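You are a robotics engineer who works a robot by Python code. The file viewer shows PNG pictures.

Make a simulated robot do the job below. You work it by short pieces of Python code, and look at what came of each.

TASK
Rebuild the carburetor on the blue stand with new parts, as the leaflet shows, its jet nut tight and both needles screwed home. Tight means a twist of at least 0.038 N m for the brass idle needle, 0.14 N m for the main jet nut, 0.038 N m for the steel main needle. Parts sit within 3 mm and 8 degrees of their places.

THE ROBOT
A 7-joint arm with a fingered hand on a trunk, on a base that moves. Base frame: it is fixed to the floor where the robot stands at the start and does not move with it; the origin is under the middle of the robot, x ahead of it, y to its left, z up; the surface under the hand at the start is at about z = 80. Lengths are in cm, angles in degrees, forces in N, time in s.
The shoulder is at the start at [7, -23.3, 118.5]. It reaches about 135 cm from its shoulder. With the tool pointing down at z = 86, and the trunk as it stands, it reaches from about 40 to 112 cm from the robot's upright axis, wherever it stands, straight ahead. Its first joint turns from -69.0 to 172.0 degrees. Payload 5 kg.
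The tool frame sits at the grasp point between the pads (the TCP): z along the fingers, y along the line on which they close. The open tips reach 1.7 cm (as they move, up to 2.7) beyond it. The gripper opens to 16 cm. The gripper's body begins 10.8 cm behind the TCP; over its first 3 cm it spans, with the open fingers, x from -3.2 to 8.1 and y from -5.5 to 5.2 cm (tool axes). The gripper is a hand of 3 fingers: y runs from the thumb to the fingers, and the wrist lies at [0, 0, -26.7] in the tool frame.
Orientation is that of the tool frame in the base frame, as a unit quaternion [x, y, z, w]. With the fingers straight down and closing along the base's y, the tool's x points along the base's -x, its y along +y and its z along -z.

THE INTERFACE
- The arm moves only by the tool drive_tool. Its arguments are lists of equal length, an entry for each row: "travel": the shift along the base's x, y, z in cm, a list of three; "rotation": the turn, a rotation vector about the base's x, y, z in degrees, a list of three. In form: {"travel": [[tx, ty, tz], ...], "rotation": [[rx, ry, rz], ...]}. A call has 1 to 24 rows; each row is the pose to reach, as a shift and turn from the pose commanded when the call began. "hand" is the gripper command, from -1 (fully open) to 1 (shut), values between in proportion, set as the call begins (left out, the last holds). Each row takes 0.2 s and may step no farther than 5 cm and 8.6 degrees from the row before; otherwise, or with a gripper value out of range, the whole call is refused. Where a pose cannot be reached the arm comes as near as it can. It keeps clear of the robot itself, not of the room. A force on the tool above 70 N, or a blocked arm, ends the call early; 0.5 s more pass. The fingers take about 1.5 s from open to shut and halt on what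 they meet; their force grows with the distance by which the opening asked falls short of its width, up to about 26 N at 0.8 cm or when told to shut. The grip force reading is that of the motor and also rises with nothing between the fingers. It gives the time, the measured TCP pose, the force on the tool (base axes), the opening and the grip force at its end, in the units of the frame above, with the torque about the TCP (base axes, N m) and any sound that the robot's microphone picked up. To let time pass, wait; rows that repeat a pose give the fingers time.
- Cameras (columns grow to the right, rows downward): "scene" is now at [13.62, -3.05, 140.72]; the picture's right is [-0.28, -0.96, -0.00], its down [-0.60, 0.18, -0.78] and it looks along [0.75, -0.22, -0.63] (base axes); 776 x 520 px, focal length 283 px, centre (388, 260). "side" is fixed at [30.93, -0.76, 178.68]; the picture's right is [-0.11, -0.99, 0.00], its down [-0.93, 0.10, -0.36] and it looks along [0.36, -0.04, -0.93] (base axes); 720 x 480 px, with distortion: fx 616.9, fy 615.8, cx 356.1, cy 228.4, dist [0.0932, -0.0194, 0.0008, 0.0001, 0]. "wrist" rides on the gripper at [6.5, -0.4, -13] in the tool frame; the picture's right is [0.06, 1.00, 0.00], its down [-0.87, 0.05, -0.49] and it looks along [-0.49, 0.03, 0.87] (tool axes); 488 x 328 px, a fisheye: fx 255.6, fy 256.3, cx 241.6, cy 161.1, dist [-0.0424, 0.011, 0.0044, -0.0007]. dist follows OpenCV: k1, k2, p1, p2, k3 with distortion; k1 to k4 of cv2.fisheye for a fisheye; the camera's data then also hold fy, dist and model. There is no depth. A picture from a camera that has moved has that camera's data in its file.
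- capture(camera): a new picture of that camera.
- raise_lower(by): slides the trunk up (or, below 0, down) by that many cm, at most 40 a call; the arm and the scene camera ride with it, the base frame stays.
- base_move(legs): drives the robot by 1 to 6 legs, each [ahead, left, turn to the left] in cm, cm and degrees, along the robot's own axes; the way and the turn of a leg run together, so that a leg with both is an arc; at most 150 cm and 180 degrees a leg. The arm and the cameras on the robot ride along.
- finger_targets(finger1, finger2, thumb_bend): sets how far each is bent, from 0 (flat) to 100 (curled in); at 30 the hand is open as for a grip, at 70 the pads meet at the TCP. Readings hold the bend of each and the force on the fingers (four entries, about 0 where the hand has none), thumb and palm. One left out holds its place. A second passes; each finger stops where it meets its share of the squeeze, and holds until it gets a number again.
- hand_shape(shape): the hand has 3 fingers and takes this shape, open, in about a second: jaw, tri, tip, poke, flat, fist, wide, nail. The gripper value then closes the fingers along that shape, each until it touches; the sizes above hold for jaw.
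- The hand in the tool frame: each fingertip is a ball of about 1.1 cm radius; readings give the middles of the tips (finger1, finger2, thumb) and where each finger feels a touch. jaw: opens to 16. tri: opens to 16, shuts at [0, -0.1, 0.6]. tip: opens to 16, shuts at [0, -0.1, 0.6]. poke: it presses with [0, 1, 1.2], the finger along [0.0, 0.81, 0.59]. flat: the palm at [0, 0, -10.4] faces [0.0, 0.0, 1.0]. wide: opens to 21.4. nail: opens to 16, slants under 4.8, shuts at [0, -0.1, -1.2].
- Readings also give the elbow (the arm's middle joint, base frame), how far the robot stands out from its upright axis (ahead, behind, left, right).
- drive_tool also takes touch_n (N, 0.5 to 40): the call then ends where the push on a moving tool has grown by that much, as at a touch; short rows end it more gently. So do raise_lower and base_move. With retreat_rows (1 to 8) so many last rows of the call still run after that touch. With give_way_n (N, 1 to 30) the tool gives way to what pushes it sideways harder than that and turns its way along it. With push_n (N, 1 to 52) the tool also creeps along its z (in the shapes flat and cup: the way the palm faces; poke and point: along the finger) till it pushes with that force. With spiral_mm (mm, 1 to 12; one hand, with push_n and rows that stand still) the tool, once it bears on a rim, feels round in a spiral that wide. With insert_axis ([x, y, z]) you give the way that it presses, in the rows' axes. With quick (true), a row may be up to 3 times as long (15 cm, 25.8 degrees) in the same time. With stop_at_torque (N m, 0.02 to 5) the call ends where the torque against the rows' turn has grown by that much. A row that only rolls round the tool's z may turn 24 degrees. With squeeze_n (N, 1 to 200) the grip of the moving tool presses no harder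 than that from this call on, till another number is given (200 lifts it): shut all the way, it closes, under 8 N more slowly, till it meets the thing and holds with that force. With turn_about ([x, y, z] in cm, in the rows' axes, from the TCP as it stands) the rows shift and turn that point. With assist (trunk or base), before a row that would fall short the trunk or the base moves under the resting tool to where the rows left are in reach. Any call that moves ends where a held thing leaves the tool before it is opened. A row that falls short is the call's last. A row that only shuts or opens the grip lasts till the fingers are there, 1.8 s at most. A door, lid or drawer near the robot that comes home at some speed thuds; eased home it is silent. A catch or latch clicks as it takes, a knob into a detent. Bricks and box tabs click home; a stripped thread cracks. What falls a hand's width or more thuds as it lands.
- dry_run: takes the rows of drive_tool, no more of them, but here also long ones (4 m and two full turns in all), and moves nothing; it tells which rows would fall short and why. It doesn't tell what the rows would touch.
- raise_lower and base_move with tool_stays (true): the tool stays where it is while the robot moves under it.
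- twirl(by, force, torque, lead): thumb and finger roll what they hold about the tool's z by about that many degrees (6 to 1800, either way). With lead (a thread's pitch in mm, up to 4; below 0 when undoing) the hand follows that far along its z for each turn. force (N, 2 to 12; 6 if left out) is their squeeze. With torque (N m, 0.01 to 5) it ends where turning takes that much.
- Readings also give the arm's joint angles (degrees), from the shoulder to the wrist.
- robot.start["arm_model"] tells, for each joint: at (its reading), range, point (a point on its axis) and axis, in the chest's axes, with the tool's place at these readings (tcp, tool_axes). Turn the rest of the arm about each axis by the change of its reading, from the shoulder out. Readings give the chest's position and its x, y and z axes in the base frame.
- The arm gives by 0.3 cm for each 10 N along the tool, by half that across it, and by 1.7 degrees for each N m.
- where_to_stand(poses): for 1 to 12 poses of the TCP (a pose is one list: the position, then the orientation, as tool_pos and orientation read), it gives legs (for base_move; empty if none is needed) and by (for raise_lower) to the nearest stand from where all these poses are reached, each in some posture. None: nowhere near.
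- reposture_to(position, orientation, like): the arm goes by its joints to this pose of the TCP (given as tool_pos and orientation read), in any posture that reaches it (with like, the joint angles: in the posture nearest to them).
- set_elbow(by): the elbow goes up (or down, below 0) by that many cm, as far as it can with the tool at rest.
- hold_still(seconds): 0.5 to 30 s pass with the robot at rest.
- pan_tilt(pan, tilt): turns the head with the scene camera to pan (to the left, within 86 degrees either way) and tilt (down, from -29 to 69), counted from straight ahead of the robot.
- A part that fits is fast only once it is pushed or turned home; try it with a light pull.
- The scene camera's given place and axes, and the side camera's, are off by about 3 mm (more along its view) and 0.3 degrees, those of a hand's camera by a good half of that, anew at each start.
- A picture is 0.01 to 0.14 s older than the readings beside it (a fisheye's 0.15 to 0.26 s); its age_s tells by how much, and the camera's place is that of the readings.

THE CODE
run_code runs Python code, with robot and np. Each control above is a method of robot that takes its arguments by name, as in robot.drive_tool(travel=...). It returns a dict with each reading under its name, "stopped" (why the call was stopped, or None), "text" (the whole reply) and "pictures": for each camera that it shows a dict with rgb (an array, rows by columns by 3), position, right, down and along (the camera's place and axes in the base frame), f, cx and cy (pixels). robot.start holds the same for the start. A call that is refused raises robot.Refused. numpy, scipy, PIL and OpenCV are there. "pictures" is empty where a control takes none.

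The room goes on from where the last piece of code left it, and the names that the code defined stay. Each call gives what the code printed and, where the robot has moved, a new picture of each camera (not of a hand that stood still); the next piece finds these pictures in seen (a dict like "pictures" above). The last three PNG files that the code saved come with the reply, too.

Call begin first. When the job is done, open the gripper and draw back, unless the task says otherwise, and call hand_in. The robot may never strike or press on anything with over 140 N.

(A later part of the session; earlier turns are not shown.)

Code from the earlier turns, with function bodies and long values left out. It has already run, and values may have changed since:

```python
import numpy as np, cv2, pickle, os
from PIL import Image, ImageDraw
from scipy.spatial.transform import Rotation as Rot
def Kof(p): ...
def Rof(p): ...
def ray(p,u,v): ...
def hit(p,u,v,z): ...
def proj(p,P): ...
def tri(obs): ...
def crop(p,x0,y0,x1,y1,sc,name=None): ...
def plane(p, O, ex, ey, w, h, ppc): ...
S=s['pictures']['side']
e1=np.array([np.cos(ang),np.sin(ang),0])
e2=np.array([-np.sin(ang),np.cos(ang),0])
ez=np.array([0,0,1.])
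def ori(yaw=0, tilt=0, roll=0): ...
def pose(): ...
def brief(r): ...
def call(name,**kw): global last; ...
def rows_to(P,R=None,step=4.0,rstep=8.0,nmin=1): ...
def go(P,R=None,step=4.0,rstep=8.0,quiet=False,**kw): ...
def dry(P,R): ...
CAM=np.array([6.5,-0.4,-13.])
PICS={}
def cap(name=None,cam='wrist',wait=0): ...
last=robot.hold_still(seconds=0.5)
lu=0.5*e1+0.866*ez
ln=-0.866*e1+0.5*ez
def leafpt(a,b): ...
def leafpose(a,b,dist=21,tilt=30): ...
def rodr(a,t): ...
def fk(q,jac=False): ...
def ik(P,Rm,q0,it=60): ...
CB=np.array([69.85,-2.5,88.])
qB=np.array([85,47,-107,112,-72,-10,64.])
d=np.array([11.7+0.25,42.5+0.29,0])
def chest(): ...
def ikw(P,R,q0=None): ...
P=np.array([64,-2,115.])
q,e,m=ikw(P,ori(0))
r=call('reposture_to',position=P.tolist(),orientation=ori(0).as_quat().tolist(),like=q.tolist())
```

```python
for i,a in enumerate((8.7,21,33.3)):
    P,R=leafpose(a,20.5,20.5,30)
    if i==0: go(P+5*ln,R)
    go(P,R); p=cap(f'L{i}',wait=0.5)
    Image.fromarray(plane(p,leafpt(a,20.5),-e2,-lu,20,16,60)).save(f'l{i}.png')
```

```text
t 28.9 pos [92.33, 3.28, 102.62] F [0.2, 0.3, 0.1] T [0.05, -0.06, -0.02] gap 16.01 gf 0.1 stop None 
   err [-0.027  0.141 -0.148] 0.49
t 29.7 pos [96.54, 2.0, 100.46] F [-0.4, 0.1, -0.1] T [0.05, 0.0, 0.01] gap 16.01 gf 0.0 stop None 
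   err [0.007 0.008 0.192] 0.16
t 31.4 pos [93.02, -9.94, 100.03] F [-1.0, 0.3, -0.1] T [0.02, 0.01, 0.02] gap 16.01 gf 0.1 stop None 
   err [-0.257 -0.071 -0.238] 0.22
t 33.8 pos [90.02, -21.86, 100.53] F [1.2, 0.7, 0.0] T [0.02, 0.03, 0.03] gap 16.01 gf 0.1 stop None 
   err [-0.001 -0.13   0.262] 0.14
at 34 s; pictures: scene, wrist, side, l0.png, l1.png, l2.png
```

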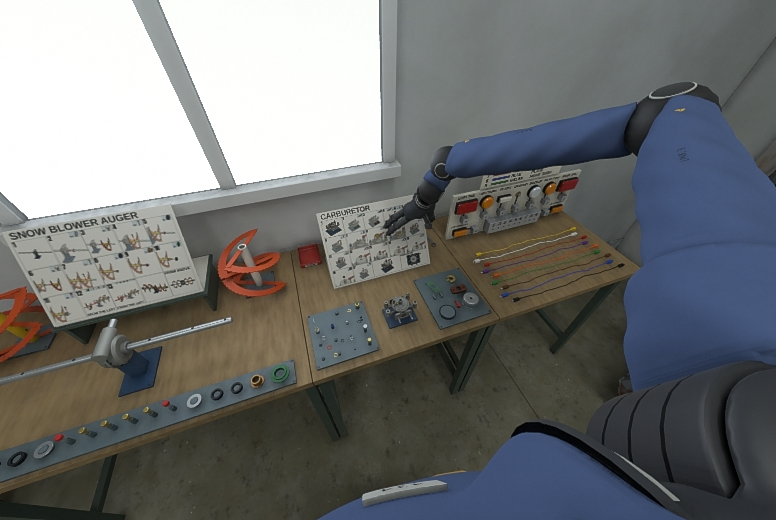

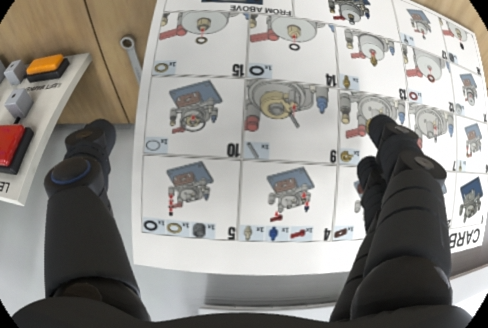

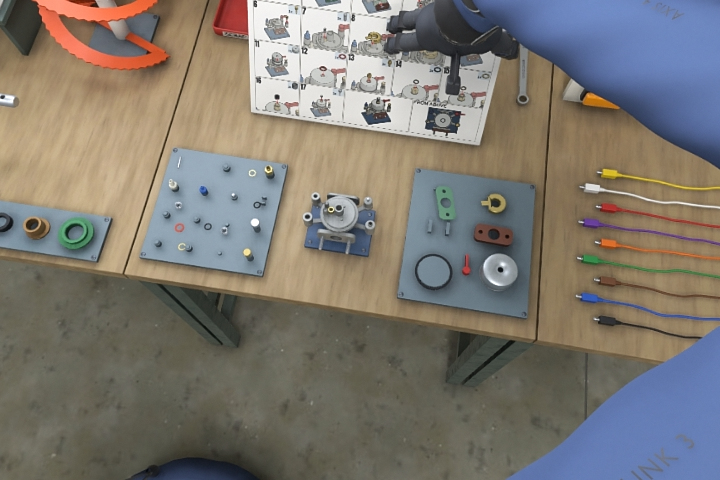

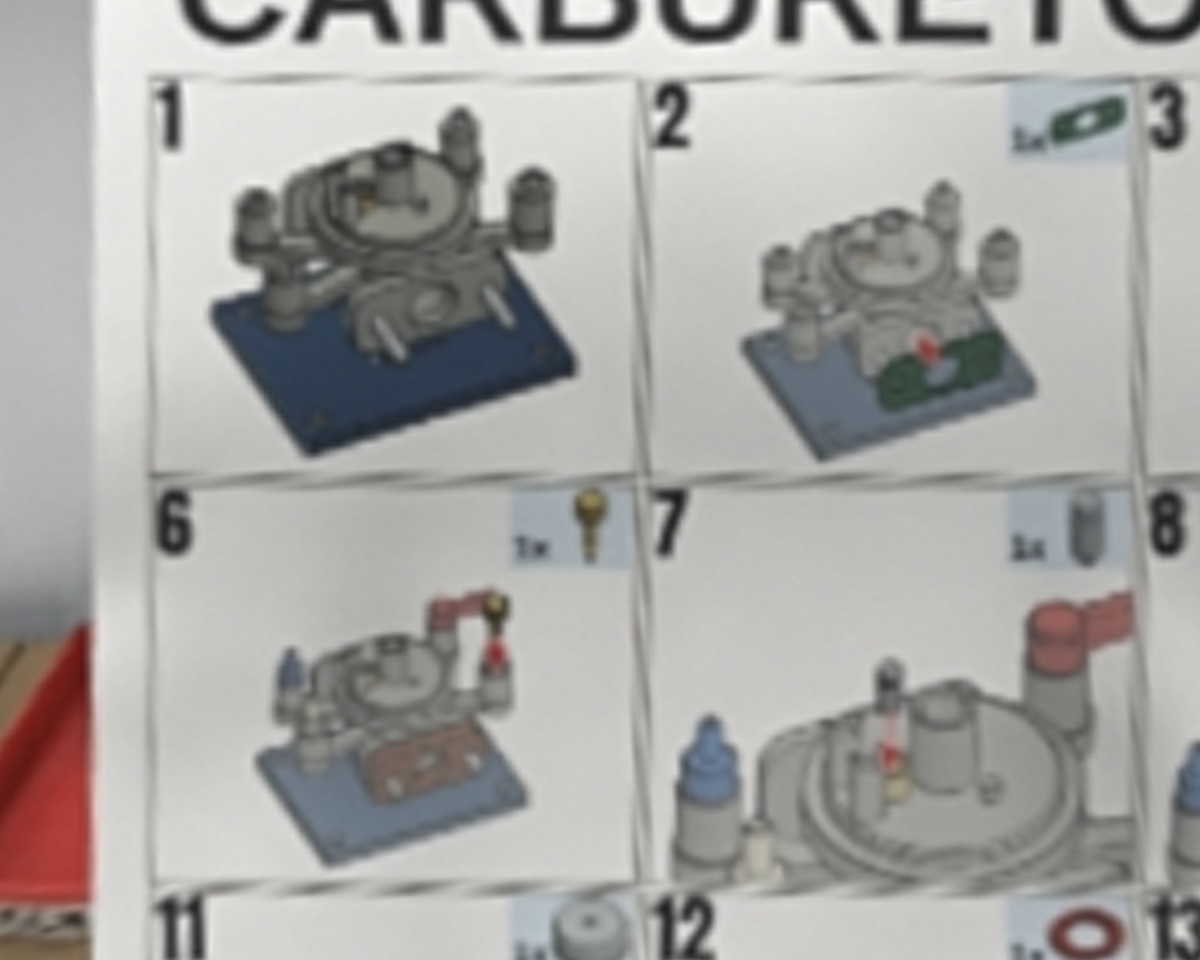

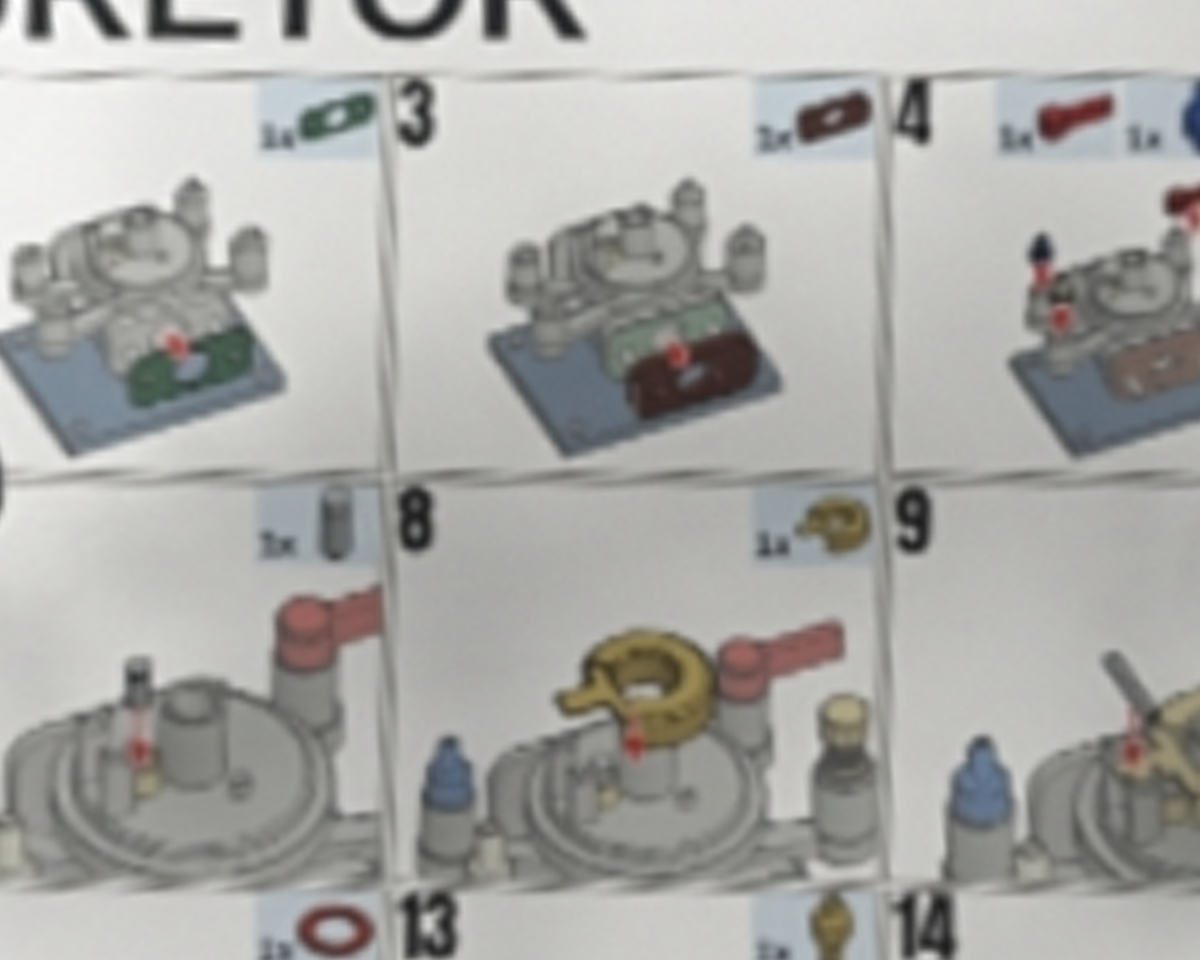

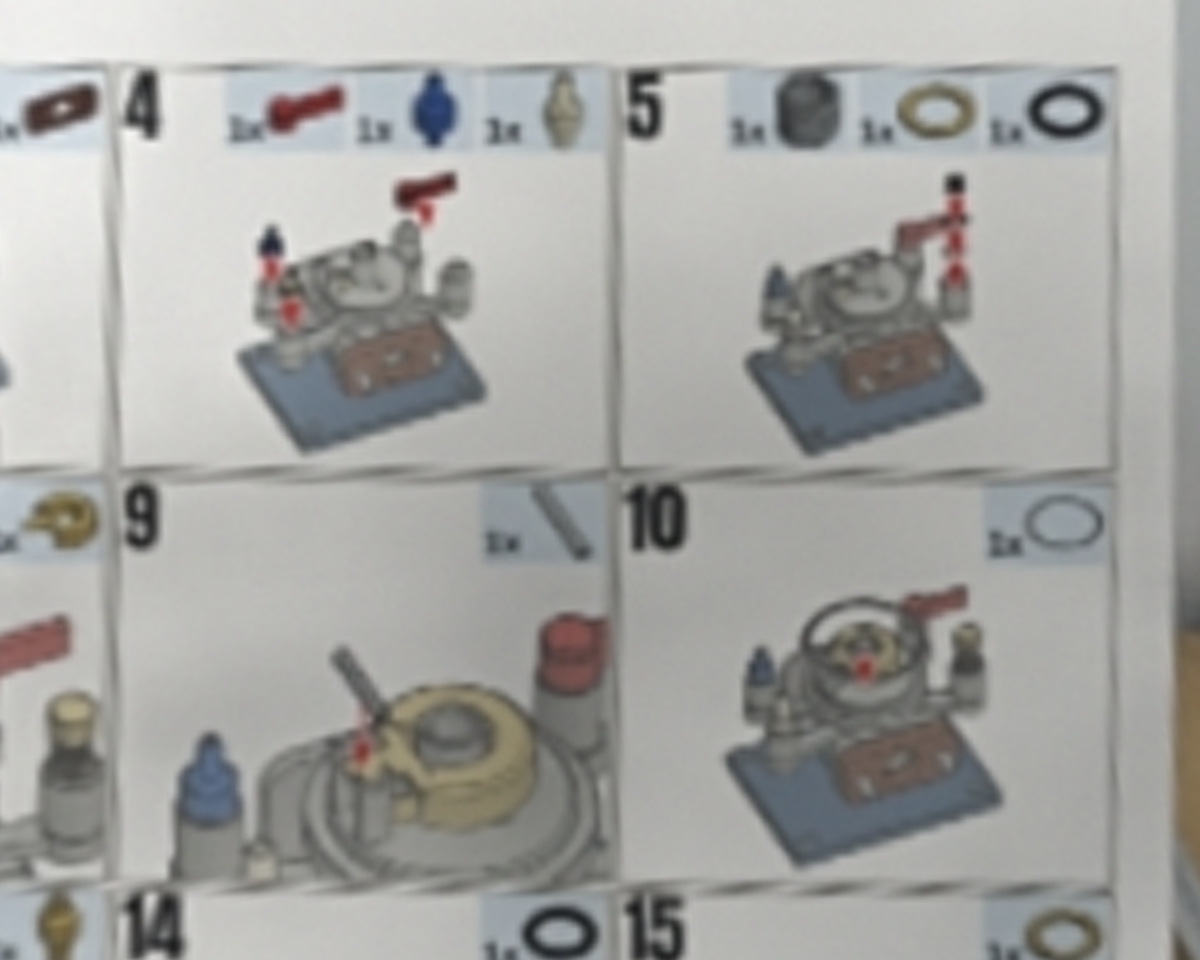

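```python
for i,a in enumerate((33.3,21,8.7)):
    P,R=leafpose(a,8,20.5,20)
    go(P,R); p=cap(f'L{i+3}',wait=0.5)
    Image.fromarray(plane(p,leafpt(a,7.5),-e2,-lu,20,16,60)).save(f'l{i}.png')
```

```text
t 36.0 pos [84.58, -19.97, 90.34] F [-0.6, 0.0, -1.0] T [0.01, 0.0, -0.03] gap 16.01 gf 0.0 stop None 
   err [ 0.102  0.239 -0.019] 0.25
t 37.8 pos [87.78, -8.68, 90.33] F [0.5, -0.3, -0.9] T [-0.02, 0.0, 0.02] gap 16.01 gf 0.0 stop None 
   err [ 0.046 -0.333 -0.029] 0.4
t 39.6 pos [91.01, 3.86, 90.24] F [0.0, -0.3, -0.4] T [0.0, 0.01, -0.02] gap 16.01 gf 0.1 stop None 
   err [ 0.02   0.346 -0.119] 0.16
at 40 s; pictures: scene, wrist, side, l0.png, l1.png, l2.png
```

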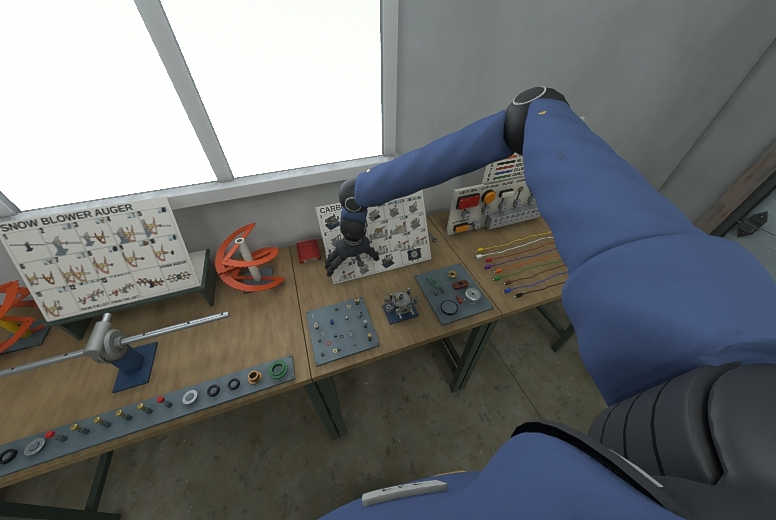

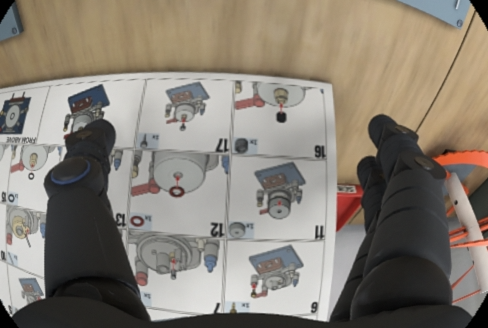

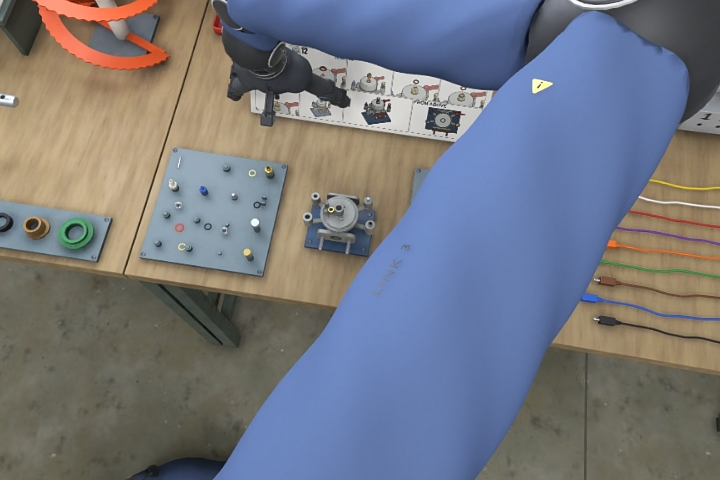

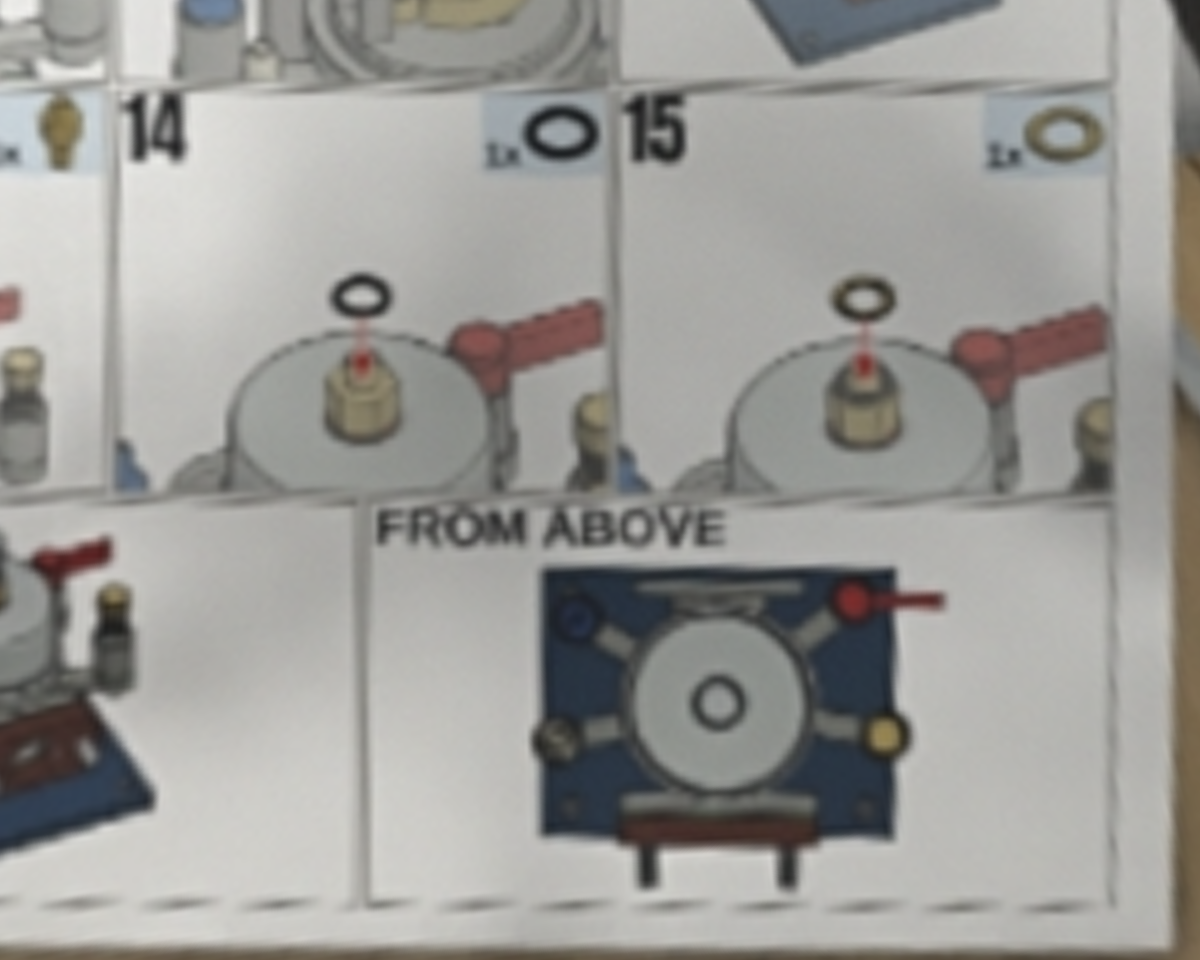

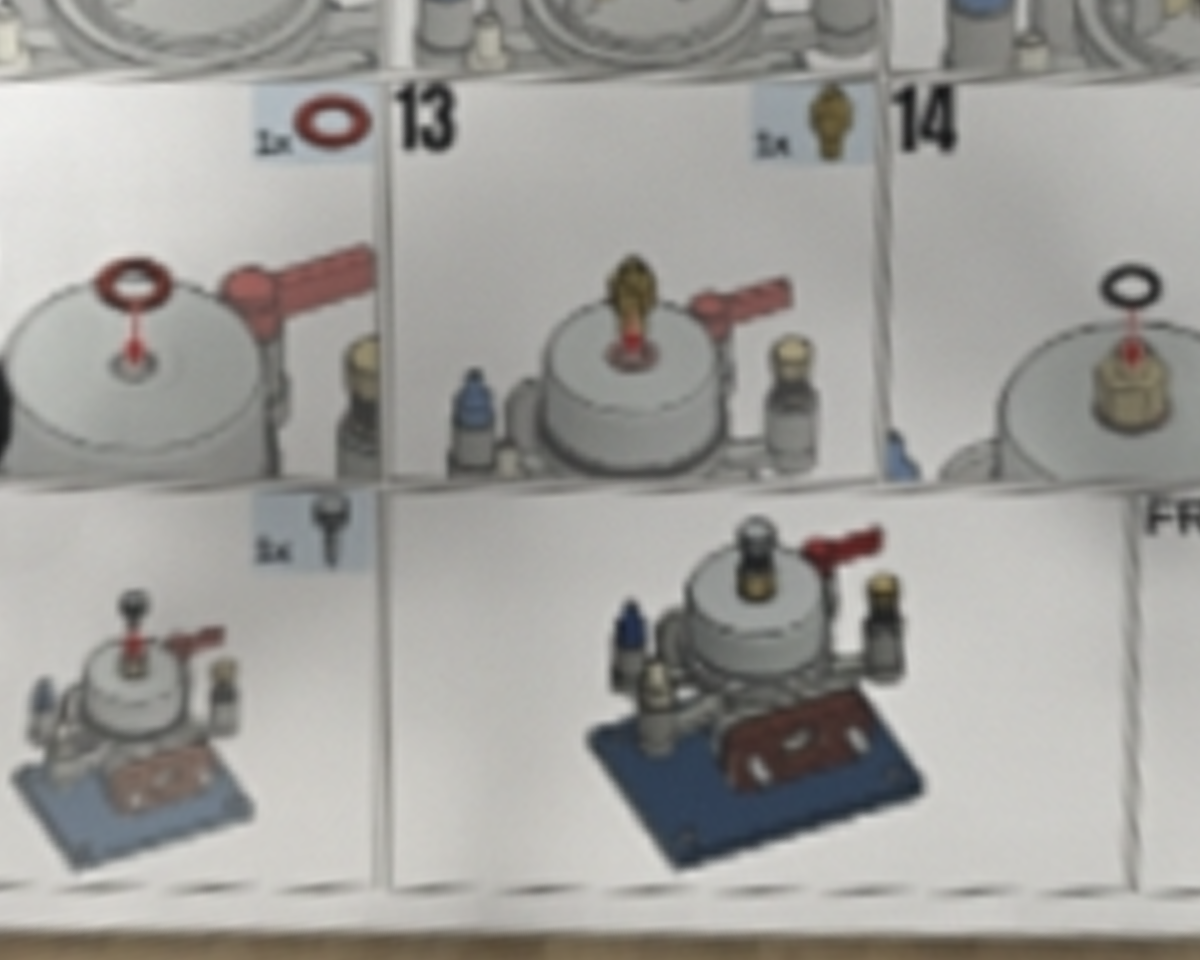

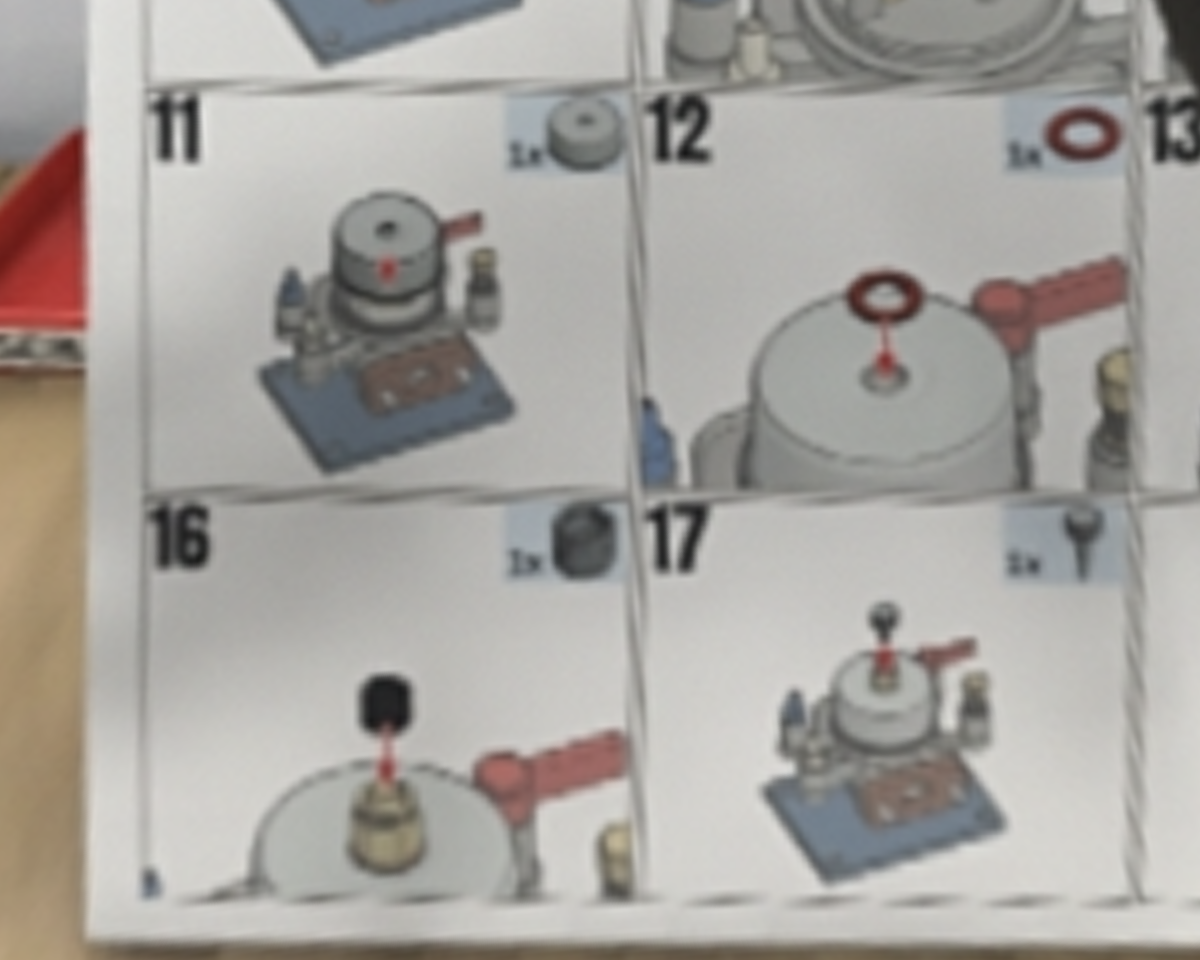

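```python
lib3 = r'''
O=np.array([69.85,-2.5,0.]); TM=np.array([e1,e2,ez]).T
def W(a,b=None,z=None):
    v=np.array(a,float) if b is None else np.array([a,b,z],float)
    return O+v@TM.T
def T(P): return (np.array(P,float)-O)@TM
cmd=None
def setcmd():
    global cmd
    cmd=pose()
def rows_from(p,q,P,R=None,step=4.0,rstep=8.0,nmin=1):
    d=np.array(P,float)-p
    rv=np.zeros(3) if R is None else (R*q.inv()).as_rotvec(degrees=True)
    n=int(max(nmin,np.ceil(np.linalg.norm(d)/step),np.ceil(np.linalg.norm(rv)/rstep)))
    return [(d*(i+1)/n).tolist() for i in range(n)],[(rv*(i+1)/n).tolist() for i in range(n)]
def brief(r,tag=''):
    ex={k:r[k] for k in r if k not in KNOWN}
    print(tag,'t',r['time'],'pos',T(r['tool_pos']).round(2),'F',(np.array(r.get('mean force',r['wrist_force']))@TM).round(1),'T',(np.array(r['torque'])@TM).round(2),'gap',r['finger_gap'],'gf',r['gripper_force'],'ff',r['finger forces'],'stop',r['stopped'],ex or '')
KNOWN=set(robot.start.keys())|{'mean force','text','pictures'}
def go(P,R=None,step=4.0,rstep=8.0,quiet=True,**kw):
    global cmd
    for it in range(8):
        Tr,Wr=rows_from(cmd[0],cmd[1],P,R,step,rstep)
        n=min(24,len(Tr))
        r=call('drive_tool',travel=Tr[:n],rotation=Wr[:n],**kw)
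        cmd=(cmd[0]+Tr[n-1],Rot.from_rotvec(Wr[n-1],degrees=True)*cmd[1])
        if r['stopped']: setcmd()
        if len(Tr)<=24 or r['stopped']: break
    p,q=pose()
    er=0 if R is None else (R*q.inv()).magnitude()*57.3
    if not quiet or r['stopped'] or np.linalg.norm(p-P)>0.4 or er>1.5: brief(r); print('   err',(p-np.array(P))@TM,round(er,2))
    return r
def settle(P=None,R=None,tol=0.025,n=4,verbose=False):
    # closed loop on the measured pose, in free air
    global cmd
    P=cmd[0] if P is None else P; R=cmd[1] if R is None else R
    for i in range(n+1):
        call('hold_still',seconds=0.5)
        p,q=pose(); d=P-p; rv=(R*q.inv()).as_rotvec(degrees=True)
        if verbose: print('  settle',d@TM,rv@TM)
        if (np.abs(d).max()<tol and np.abs(rv).max()<0.25) or i==n: break
        if np.linalg.norm(d)>1.5 or np.linalg.norm(rv)>6: print('settle: far off',d,rv); break
        call('drive_tool',travel=[d.tolist()],rotation=[rv.tolist()])
    cmd=(np.array(P),R)
    return d
def viewpose(target,dist,yaw,tilt):
    R=ori(yaw,tilt); al=R.apply([-0.49,0.03,0.87]); cam=np.array(target)-dist*al
    return cam-R.apply(CAM),R
def top(p,c,w,h,ppc): return plane(p,c,-e2,-e1,w,h,ppc)
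def tile(ims,cols,name):
    ims=[np.asarray(i) for i in ims]
    h=max(i.shape[0] for i in ims);w=max(i.shape[1] for i in ims);rows=(len(ims)+cols-1)//cols
    out=np.zeros((rows*h,cols*w,3),np.uint8)
    for k,i in enumerate(ims): out[k//cols*h:k//cols*h+i.shape[0],k%cols*w:k%cols*w+i.shape[1]]=i
    Image.fromarray(out).save(name)
'''
open('lib3.py','w').write(lib3); exec(lib3)
setcmd()
P,R=leafpose(8.7,8,28,20); go(P+[0,0,5],R)
P,R=viewpose(W(0,0,87),22,0,-29); go(P+[0,0,5],R); go(P,R); settle(verbose=True); cap('C0')
print(last['joint angles'])
```

```text
settle [0.003 0.034 0.065] [-0.113 -0.126 -0.233]
  settle [ 0.007 -0.058 -0.095] [-0.113 -0.126 -0.233]
  settle [-0.031  0.16  -0.045] [-0.125  0.209  0.357]
  settle [-0.069 -0.006  0.055] [ 0.227  0.061 -0.219]
  settle [-0.128 -0.095 -0.025] [0.263 0.037 0.373]
[99.5, 32.9, -127.6, 91.5, -74.9, 30.8, 52.7]
at 49 s; pictures: scene, wrist, side
```

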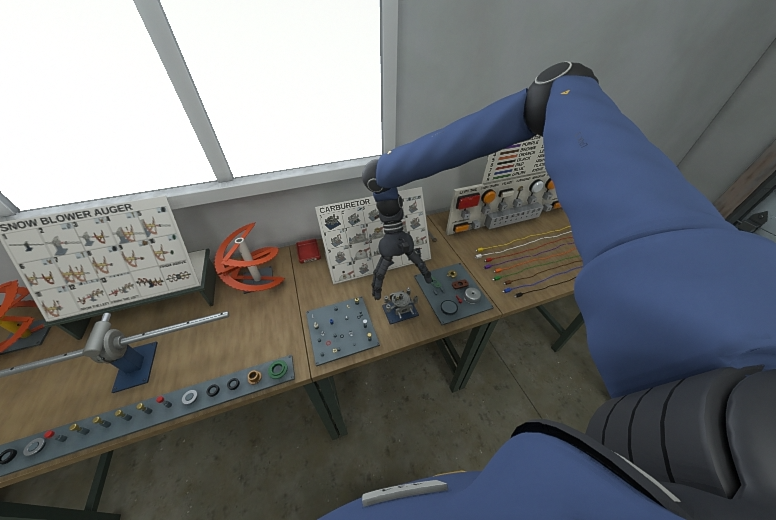

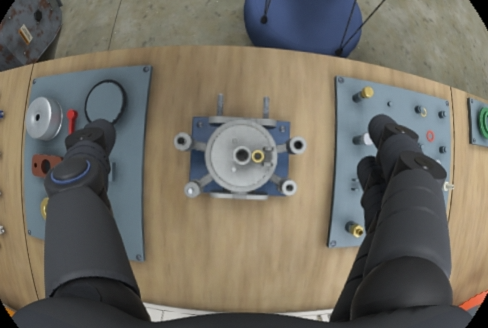

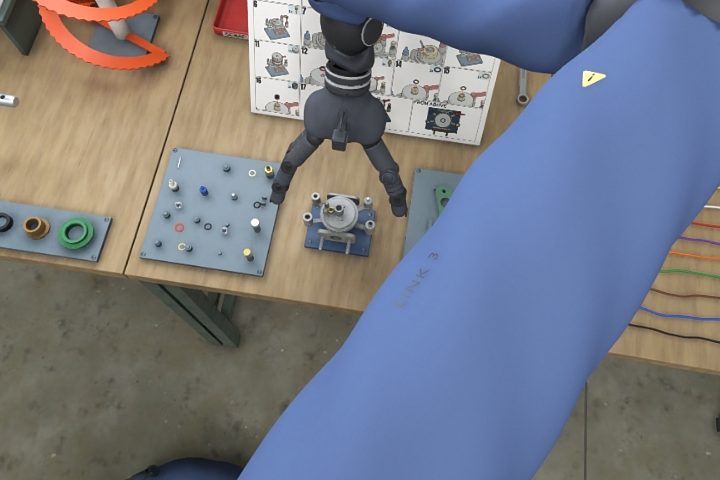

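```python
def gray(p): return cv2.cvtColor(p['rgb'],cv2.COLOR_RGB2GRAY).astype(np.float32)
def shift_of(a,b,box):
    x0,y0,x1,y1=box
    A=cv2.GaussianBlur(gray(a),(0,0),0.8)[y0:y1,x0:x1];B=cv2.GaussianBlur(gray(b),(0,0),0.8)
    M=np.array([[1,0,x0],[0,1,y0]],np.float32)
    cc,M=cv2.findTransformECC(A,B,M,cv2.MOTION_TRANSLATION,(3,100,1e-6),None,1)
    return M[:,2]-[x0,y0]
ref=cap(); X=hit(ref,242,156,87); uv0=proj(ref,X)
acc=np.zeros(3); p0,q0=pose()
for d in [(0,0,0),(0,0,0),(0,.05,0),(0,.05,0),(0,.05,0),(0,.05,0),(0,-.05,0),(0,-.05,0),(0,-.05,0),(0,-.05,0),(.1,0,0),(.1,0,0),(-.1,0,0),(-.1,0,0),(0,0,1),(0,0,-1),(0,2,0),(0,-2,0),(2,0,0),(-2,0,0)]:
    dd=np.array(d)@TM.T; call('drive_tool',travel=[dd.tolist()],rotation=[[0,0,0]]); acc+=dd
    p=cap(wait=0.5); pp,qq=pose()
    if np.abs(acc).max()>0.5: continue
    sh=shift_of(ref,p,(205,120,280,195))
    pc=dict(ref); pc['position']=ref['position']+acc
    print('cmd',acc@TM,'read',((pp-p0)@TM).round(2),((qq*q0.inv()).as_rotvec(degrees=True)@TM).round(2),'| px true',sh.round(2),'cmd',(proj(pc,X)-uv0).round(2),'read',(proj(p,X)-uv0).round(2),last['joint angles'][:2])
```

```text
cmd [0. 0. 0.] read [-0.01 -0.01  0.  ] [0. 0. 0.] | px true [0.11 0.04] cmd [0. 0.] read [0.11 0.06] [99.5, 32.9]
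cmd [0. 0. 0.] read [-0.01 -0.01  0.  ] [0. 0. 0.] | px true [0.1  0.06] cmd [0. 0.] read [0.14 0.06] [99.5, 32.9]
cmd [0.   0.05 0.  ] read [-0.01 -0.01  0.  ] [0. 0. 0.] | px true [0.12 0.06] cmd [-0.58 -0.03] read [0.14 0.06] [99.5, 32.9]
cmd [0.  0.1 0. ] read [-0.2  -0.1  -0.03] [-0.01  0.11  0.  ] | px true [-0.56  0.53] cmd [-1.16 -0.06] read [ 1.61 -0.99] [99.6, 32.7]
cmd [0.   0.15 0.  ] read [-0.2  -0.1  -0.03] [-0.01  0.11  0.  ] | px true [-0.7  0.5] cmd [-1.74 -0.09] read [ 1.61 -0.99] [99.6, 32.7]
cmd [0.  0.2 0. ] read [-0.1  -0.03 -0.14] [0. 0. 0.] | px true [-1.01 -0.18] cmd [-2.32 -0.11] read [ 1.31 -1.65] [99.5, 32.6]
cmd [0.   0.15 0.  ] read [-0.1  -0.03 -0.14] [0. 0. 0.] | px true [-0.98 -0.2 ] cmd [-1.74 -0.09] read [ 1.29 -1.65] [99.5, 32.6]
cmd [-0.   0.1  0. ] read [-0.1  -0.03 -0.14] [0. 0. 0.] | px true [-1.   -0.23] cmd [-1.16 -0.06] read [ 1.31 -1.68] [99.5, 32.6]
cmd [-0.    0.05  0.  ] read [-0.11 -0.05  0.01] [0. 0. 0.] | px true [-0.14 -0.5 ] cmd [-0.58 -0.03] read [-0.65 -1.23] [99.6, 32.7]
cmd [-0.  0.  0.] read [-0.14 -0.13 -0.02] [0. 0. 0.] | px true [ 0.66 -0.75] cmd [0. 0.] read [ 1.07 -2.58] [99.6, 32.7]
cmd [0.1 0.  0. ] read [-0.09 -0.17 -0.02] [0. 0. 0.] | px true [ 0.43 -1.34] cmd [ 0.06 -1.16] read [ 0.82 -3.13] [99.6, 32.6]
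cmd [0.2 0.  0. ] read [-0.03 -0.12 -0.07] [0. 0. 0.] | px true [ 0.11 -2.01] cmd [ 0.11 -2.32] read [ 0.83 -3.69] [99.6, 32.6]
cmd [0.1 0.  0. ] read [-0.03 -0.12 -0.07] [0. 0. 0.] | px true [ 0.1 -2. ] cmd [ 0.06 -1.16] read [ 0.83 -3.69] [99.6, 32.6]
cmd [-0.  0.  0.] read [-0.15 -0.11  0.07] [0. 0. 0.] | px true [-0.09 -0.18] cmd [0. 0.] read [ 2.72 -1.07] [99.6, 32.7]
cmd [-0.  0.  0.] read [-0.22 -0.1  -0.06] [0.01 0.11 0.11] | px true [0.66 0.81] cmd [0. 0.] read [ 2.61 -0.04] [99.5, 32.9]
cmd [0. 0. 0.] read [-0.27 -0.07  0.  ] [-0.07  0.1   0.25] | px true [-0.57  1.24] cmd [0. 0.] read [0.66 0.57] [99.1, 32.8]
cmd [0. 0. 0.] read [-0.22 -0.14 -0.17] [0.12 0.13 0.09] | px true [-1.08  0.23] cmd [0. 0.] read [ 0.32 -0.01] [98.7, 32.9]
at 68 s; pictures: scene, wrist, side
```

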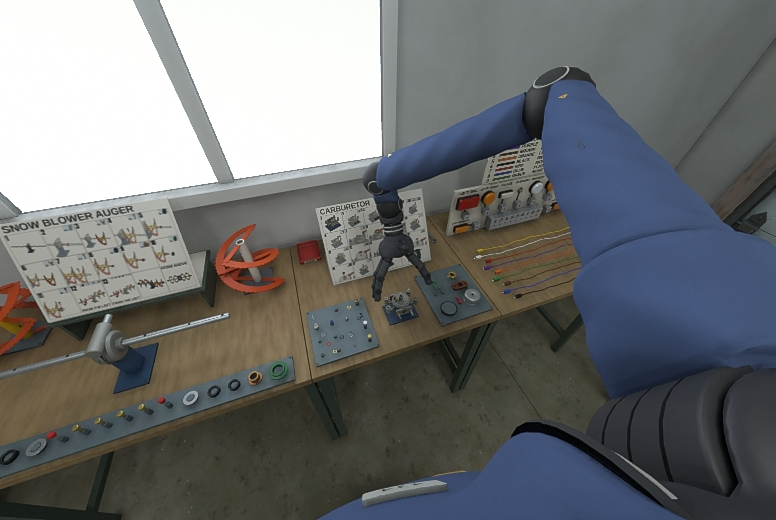

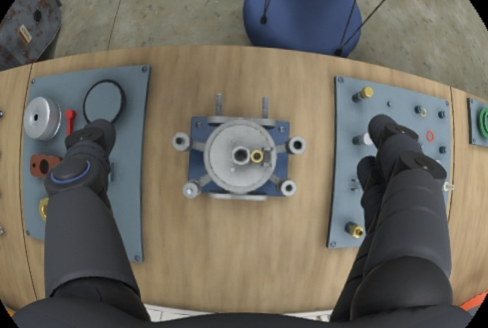

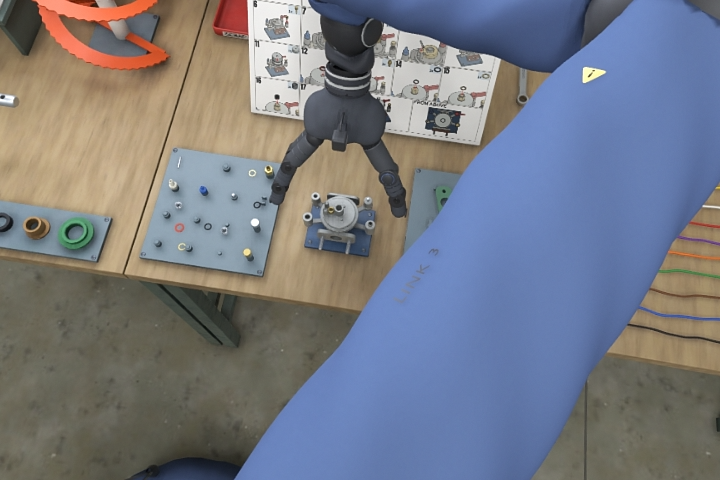

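```python
print(os.cpu_count())
tg=W(0,0,87)
views=[(0,0),(0,28),(-45,15),(-90,0),(-90,25),(-45,-10),(45,15),(90,25),(90,0),(135,0),(180,0),(180,-25),(90,-29)]
for i,(y,t) in enumerate(views):
    P,R=viewpose(tg,19.5,y,t)
    q,e,m=ikw(P,R,last['joint angles'])
    if e>0.01 or m<1: print('skip',y,t,m); continue
    go(P,R); cap(f'C{i+1}',wait=0.5); print(y,t,T(P).round(1),last['joint angles'])
ks=[k for k in PICS if k[0]=='C']
tile([crop(PICS[k],162,90,322,230,2.5) for k in ks[:12]],4,'a.png')
```

```text
2
0 0 [-3.1 -0.2 91. ] [97.1, 45.6, -123.4, 113.8, -62.3, -6.4, 65.5]
0 28 [-4.6 -0.2 89.1] [88.5, 54.2, -122.8, 127.8, -48.4, -46.3, 61.0]
-45 15 [-2.9  2.7 90. ] [94.4, 38.9, -119.5, 119.9, -73.6, -22.6, 125.6]
-90 0 [-0.2  3.1 91. ] [92.5, 44.1, -112.2, 111.6, -70.5, -6.0, 156.5]
skip -90 25 0.0
-45 -10 [-1.8  1.5 91.4] [94.3, 47.9, -114.7, 109.1, -66.1, 5.5, 105.2]
45 15 [-2.7 -2.9 90. ] [97.5, 58.7, -123.3, 119.7, -49.9, -12.8, 10.2]
90 25 [ 0.2 -4.4 89.3] [94.7, 60.2, -121.7, 106.5, -45.2, 12.2, -44.2]
90 0 [ 0.2 -3.1 91. ] [101.6, 46.6, -125.1, 111.5, -62.6, -2.3, -27.6]
135 0 [ 2.3 -2.  91. ] [101.2, 44.6, -124.7, 108.7, -62.2, -1.0, -73.4]
180 0 [ 3.1  0.2 91. ] [101.6, 42.3, -124.5, 108.1, -62.2, 0.0, -116.4]
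180 -25 [ 1.1  0.2 91.9] [96.0, 51.3, -121.9, 124.0, -54.6, -35.0, -114.8]
90 -29 [ 0.2 -0.7 91.9] [104.1, 21.3, -135.3, 108.1, -77.4, -2.9, -7.1]
at 95 s; pictures: scene, wrist, side, a.png
```

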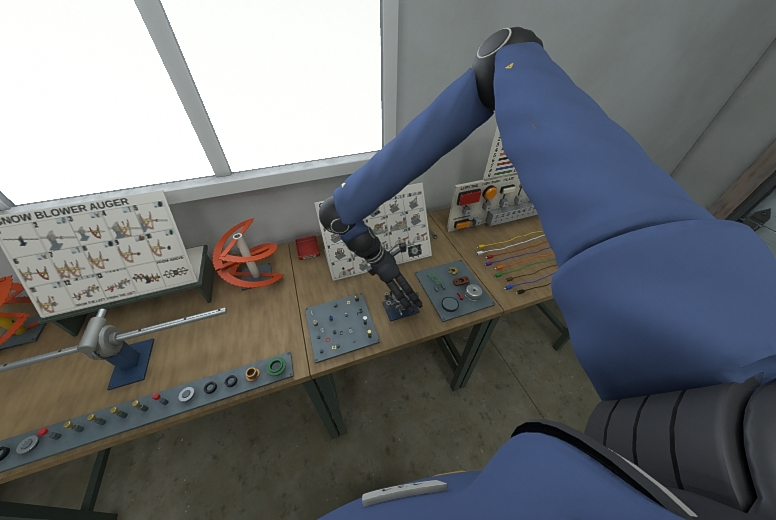

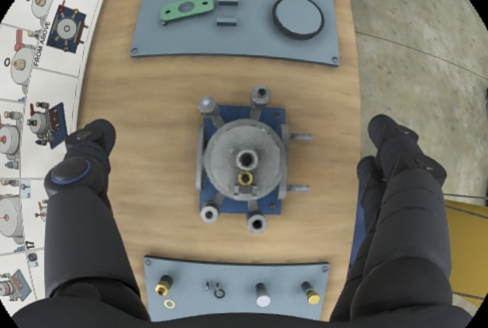

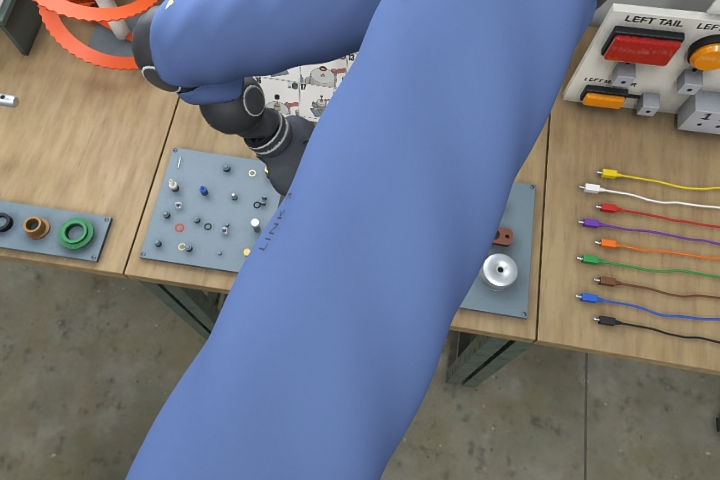

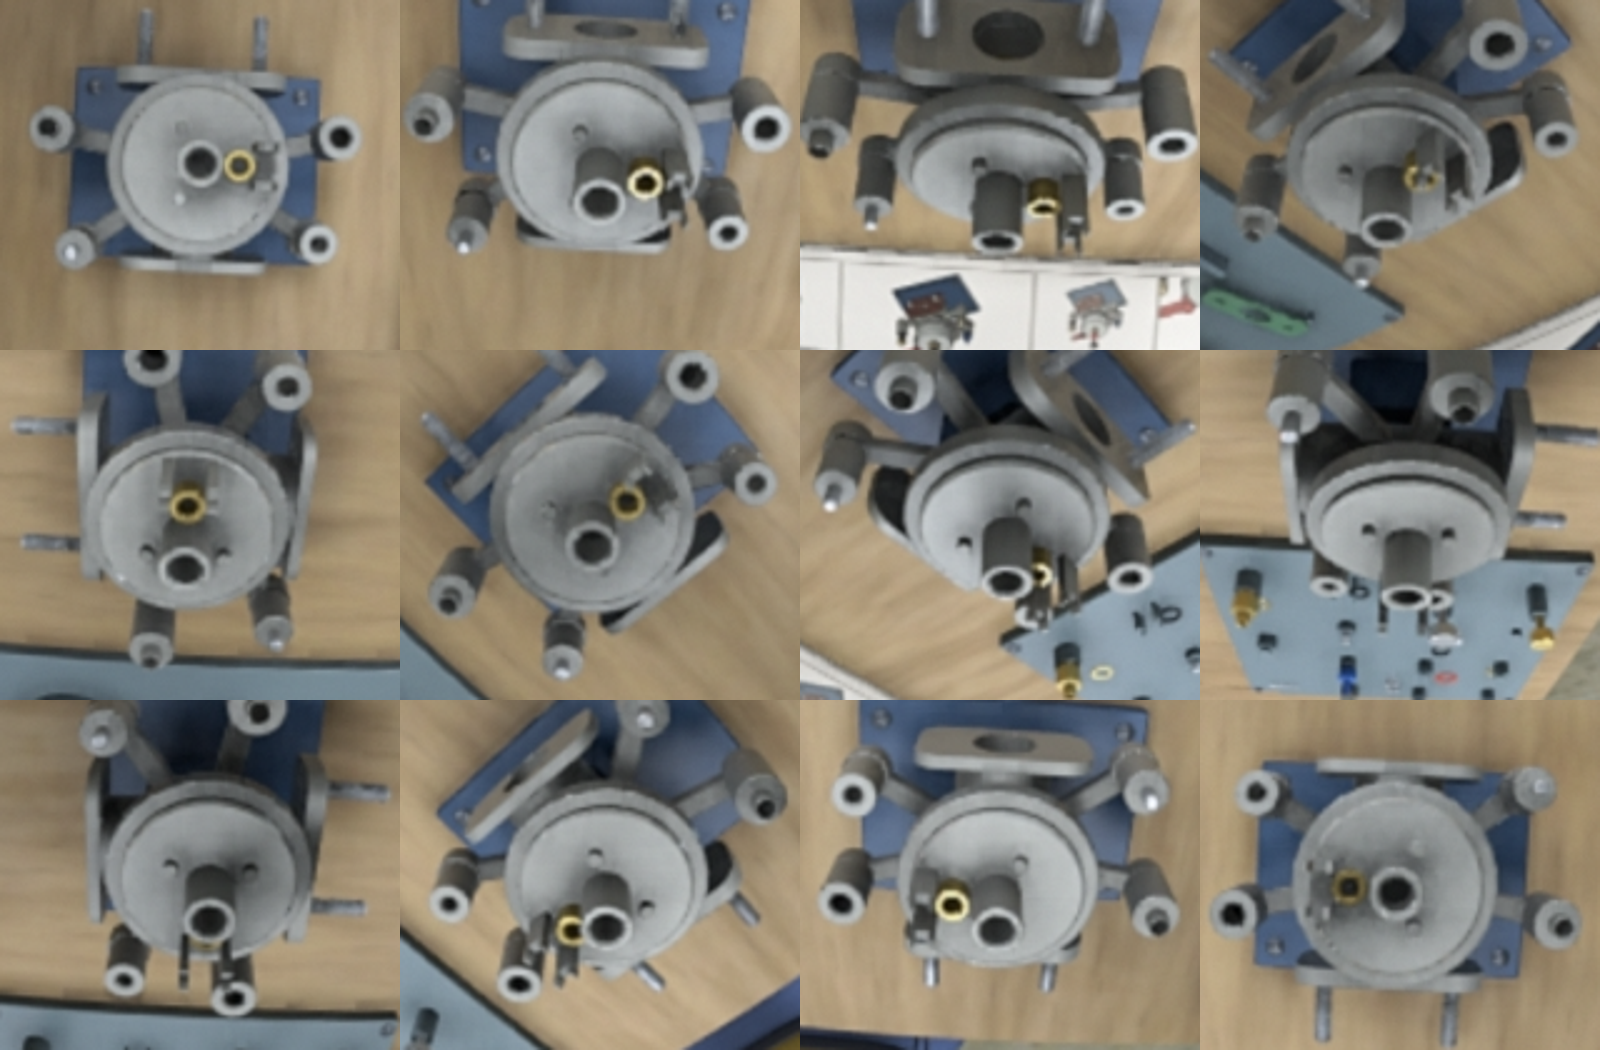

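```python
def survey(pref,views,dist=19.5):
    n=len([k for k in PICS if k.startswith(pref)])
    for (tg,y,t) in views:
        P,R=viewpose(W(tg),dist,y,t)
        q,e,m=ikw(P,R,last['joint angles'])
        if e>0.01 or m<1: print('skip',tg,y,t,m); continue
        go(P,R); cap(f'{pref}{n}',wait=0.5); print(pref,n,y,t,T(P).round(1),last['joint angles']); n+=1
print([T(hit(S,u,v,80.4)).round(1) for u,v in[(175,150),(285,166),(143,254),(260,272),(418,171),(533,187),(401,294),(525,314)]])
go(W(0,0,96),ori(45,0)); go(W(0,21,94),ori(0,0))
V=[((-5,17,83.5),0,0),((-5,27,83.5),0,0),((5,27,83.5),0,0),((5,17,83.5),0,0),((0,22,83.5),0,-20),((0,22,85),0,25),((0,22,84),-60,0),((0,22,84),45,0),((0,17,84),90,0),((0,27,84),90,0),((0,22,85),90,25),((-5,22,84),180,0),((4,22,84),180,0)]
survey('A',V)
go(W(0,21,94),ori(120,0))
ks=[k for k in PICS if k[0]=='A']
tile([crop(PICS[k],112,40,372,280,3) for k in ks[:4]],2,'a.png')
tile([crop(PICS[k],112,40,372,280,3) for k in (ks[5],ks[10],ks[11],ks[12])],2,'b.png')
```

```text
[array([ 9.7, 31.8, 80.4]), array([ 9.8, 11.8, 80.4]), array([-10.2,  31.8,  80.4]), array([-10.2,  12. ,  80.4]), array([ 12.5, -11.6,  80.4]), array([ 12.5, -31.8,  80.4]), array([-10.3, -11.6,  80.4]), array([-10.3, -31.7,  80.4])]
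A 0 0 0 [-8.1 16.8 87.5] [93.9, 29.8, -119.5, 118.5, -64.0, -9.9, 85.9]
A 1 0 0 [-8.1 26.8 87.5] [90.3, 19.5, -116.4, 112.9, -65.6, -9.9, 91.6]
A 2 0 0 [ 1.9 26.8 87.5] [91.8, 18.5, -116.2, 101.1, -64.6, -3.4, 81.9]
A 3 0 0 [ 1.9 16.8 87.5] [92.8, 28.2, -118.1, 105.2, -63.6, -4.6, 75.7]
A 4 0 -20 [-1.5 21.8 88.3] [90.1, 20.9, -115.6, 93.6, -70.6, 17.2, 71.8]
A 5 0 25 [-4.4 21.8 87.3] [88.5, 22.8, -122.2, 121.2, -64.4, -42.4, 95.9]
A 6 -60 0 [-1.7 24.6 88. ] [84.4, 23.6, -108.3, 105.0, -71.5, -10.2, 140.8]
A 7 45 0 [-2.  19.7 88. ] [92.3, 25.1, -120.8, 108.2, -60.9, -7.0, 35.9]
A 8 90 0 [ 0.2 13.9 88. ] [93.2, 29.3, -123.9, 106.6, -58.1, -6.5, -15.1]
A 9 90 0 [ 0.2 23.9 88. ] [90.2, 20.1, -120.5, 102.3, -60.2, -6.4, -9.2]
A 10 90 25 [ 0.2 17.6 87.3] [85.1, 41.2, -118.3, 106.0, -38.6, -0.1, -29.5]
A 11 180 0 [-1.9 22.2 88. ] [95.5, 19.9, -126.7, 107.1, -55.3, -4.8, -95.4]
A 12 180 0 [ 7.1 22.2 88. ] [94.2, 19.4, -123.2, 95.6, -58.1, 0.8, -104.1]
at 127 s; pictures: scene, wrist, side, a.png, b.png
```

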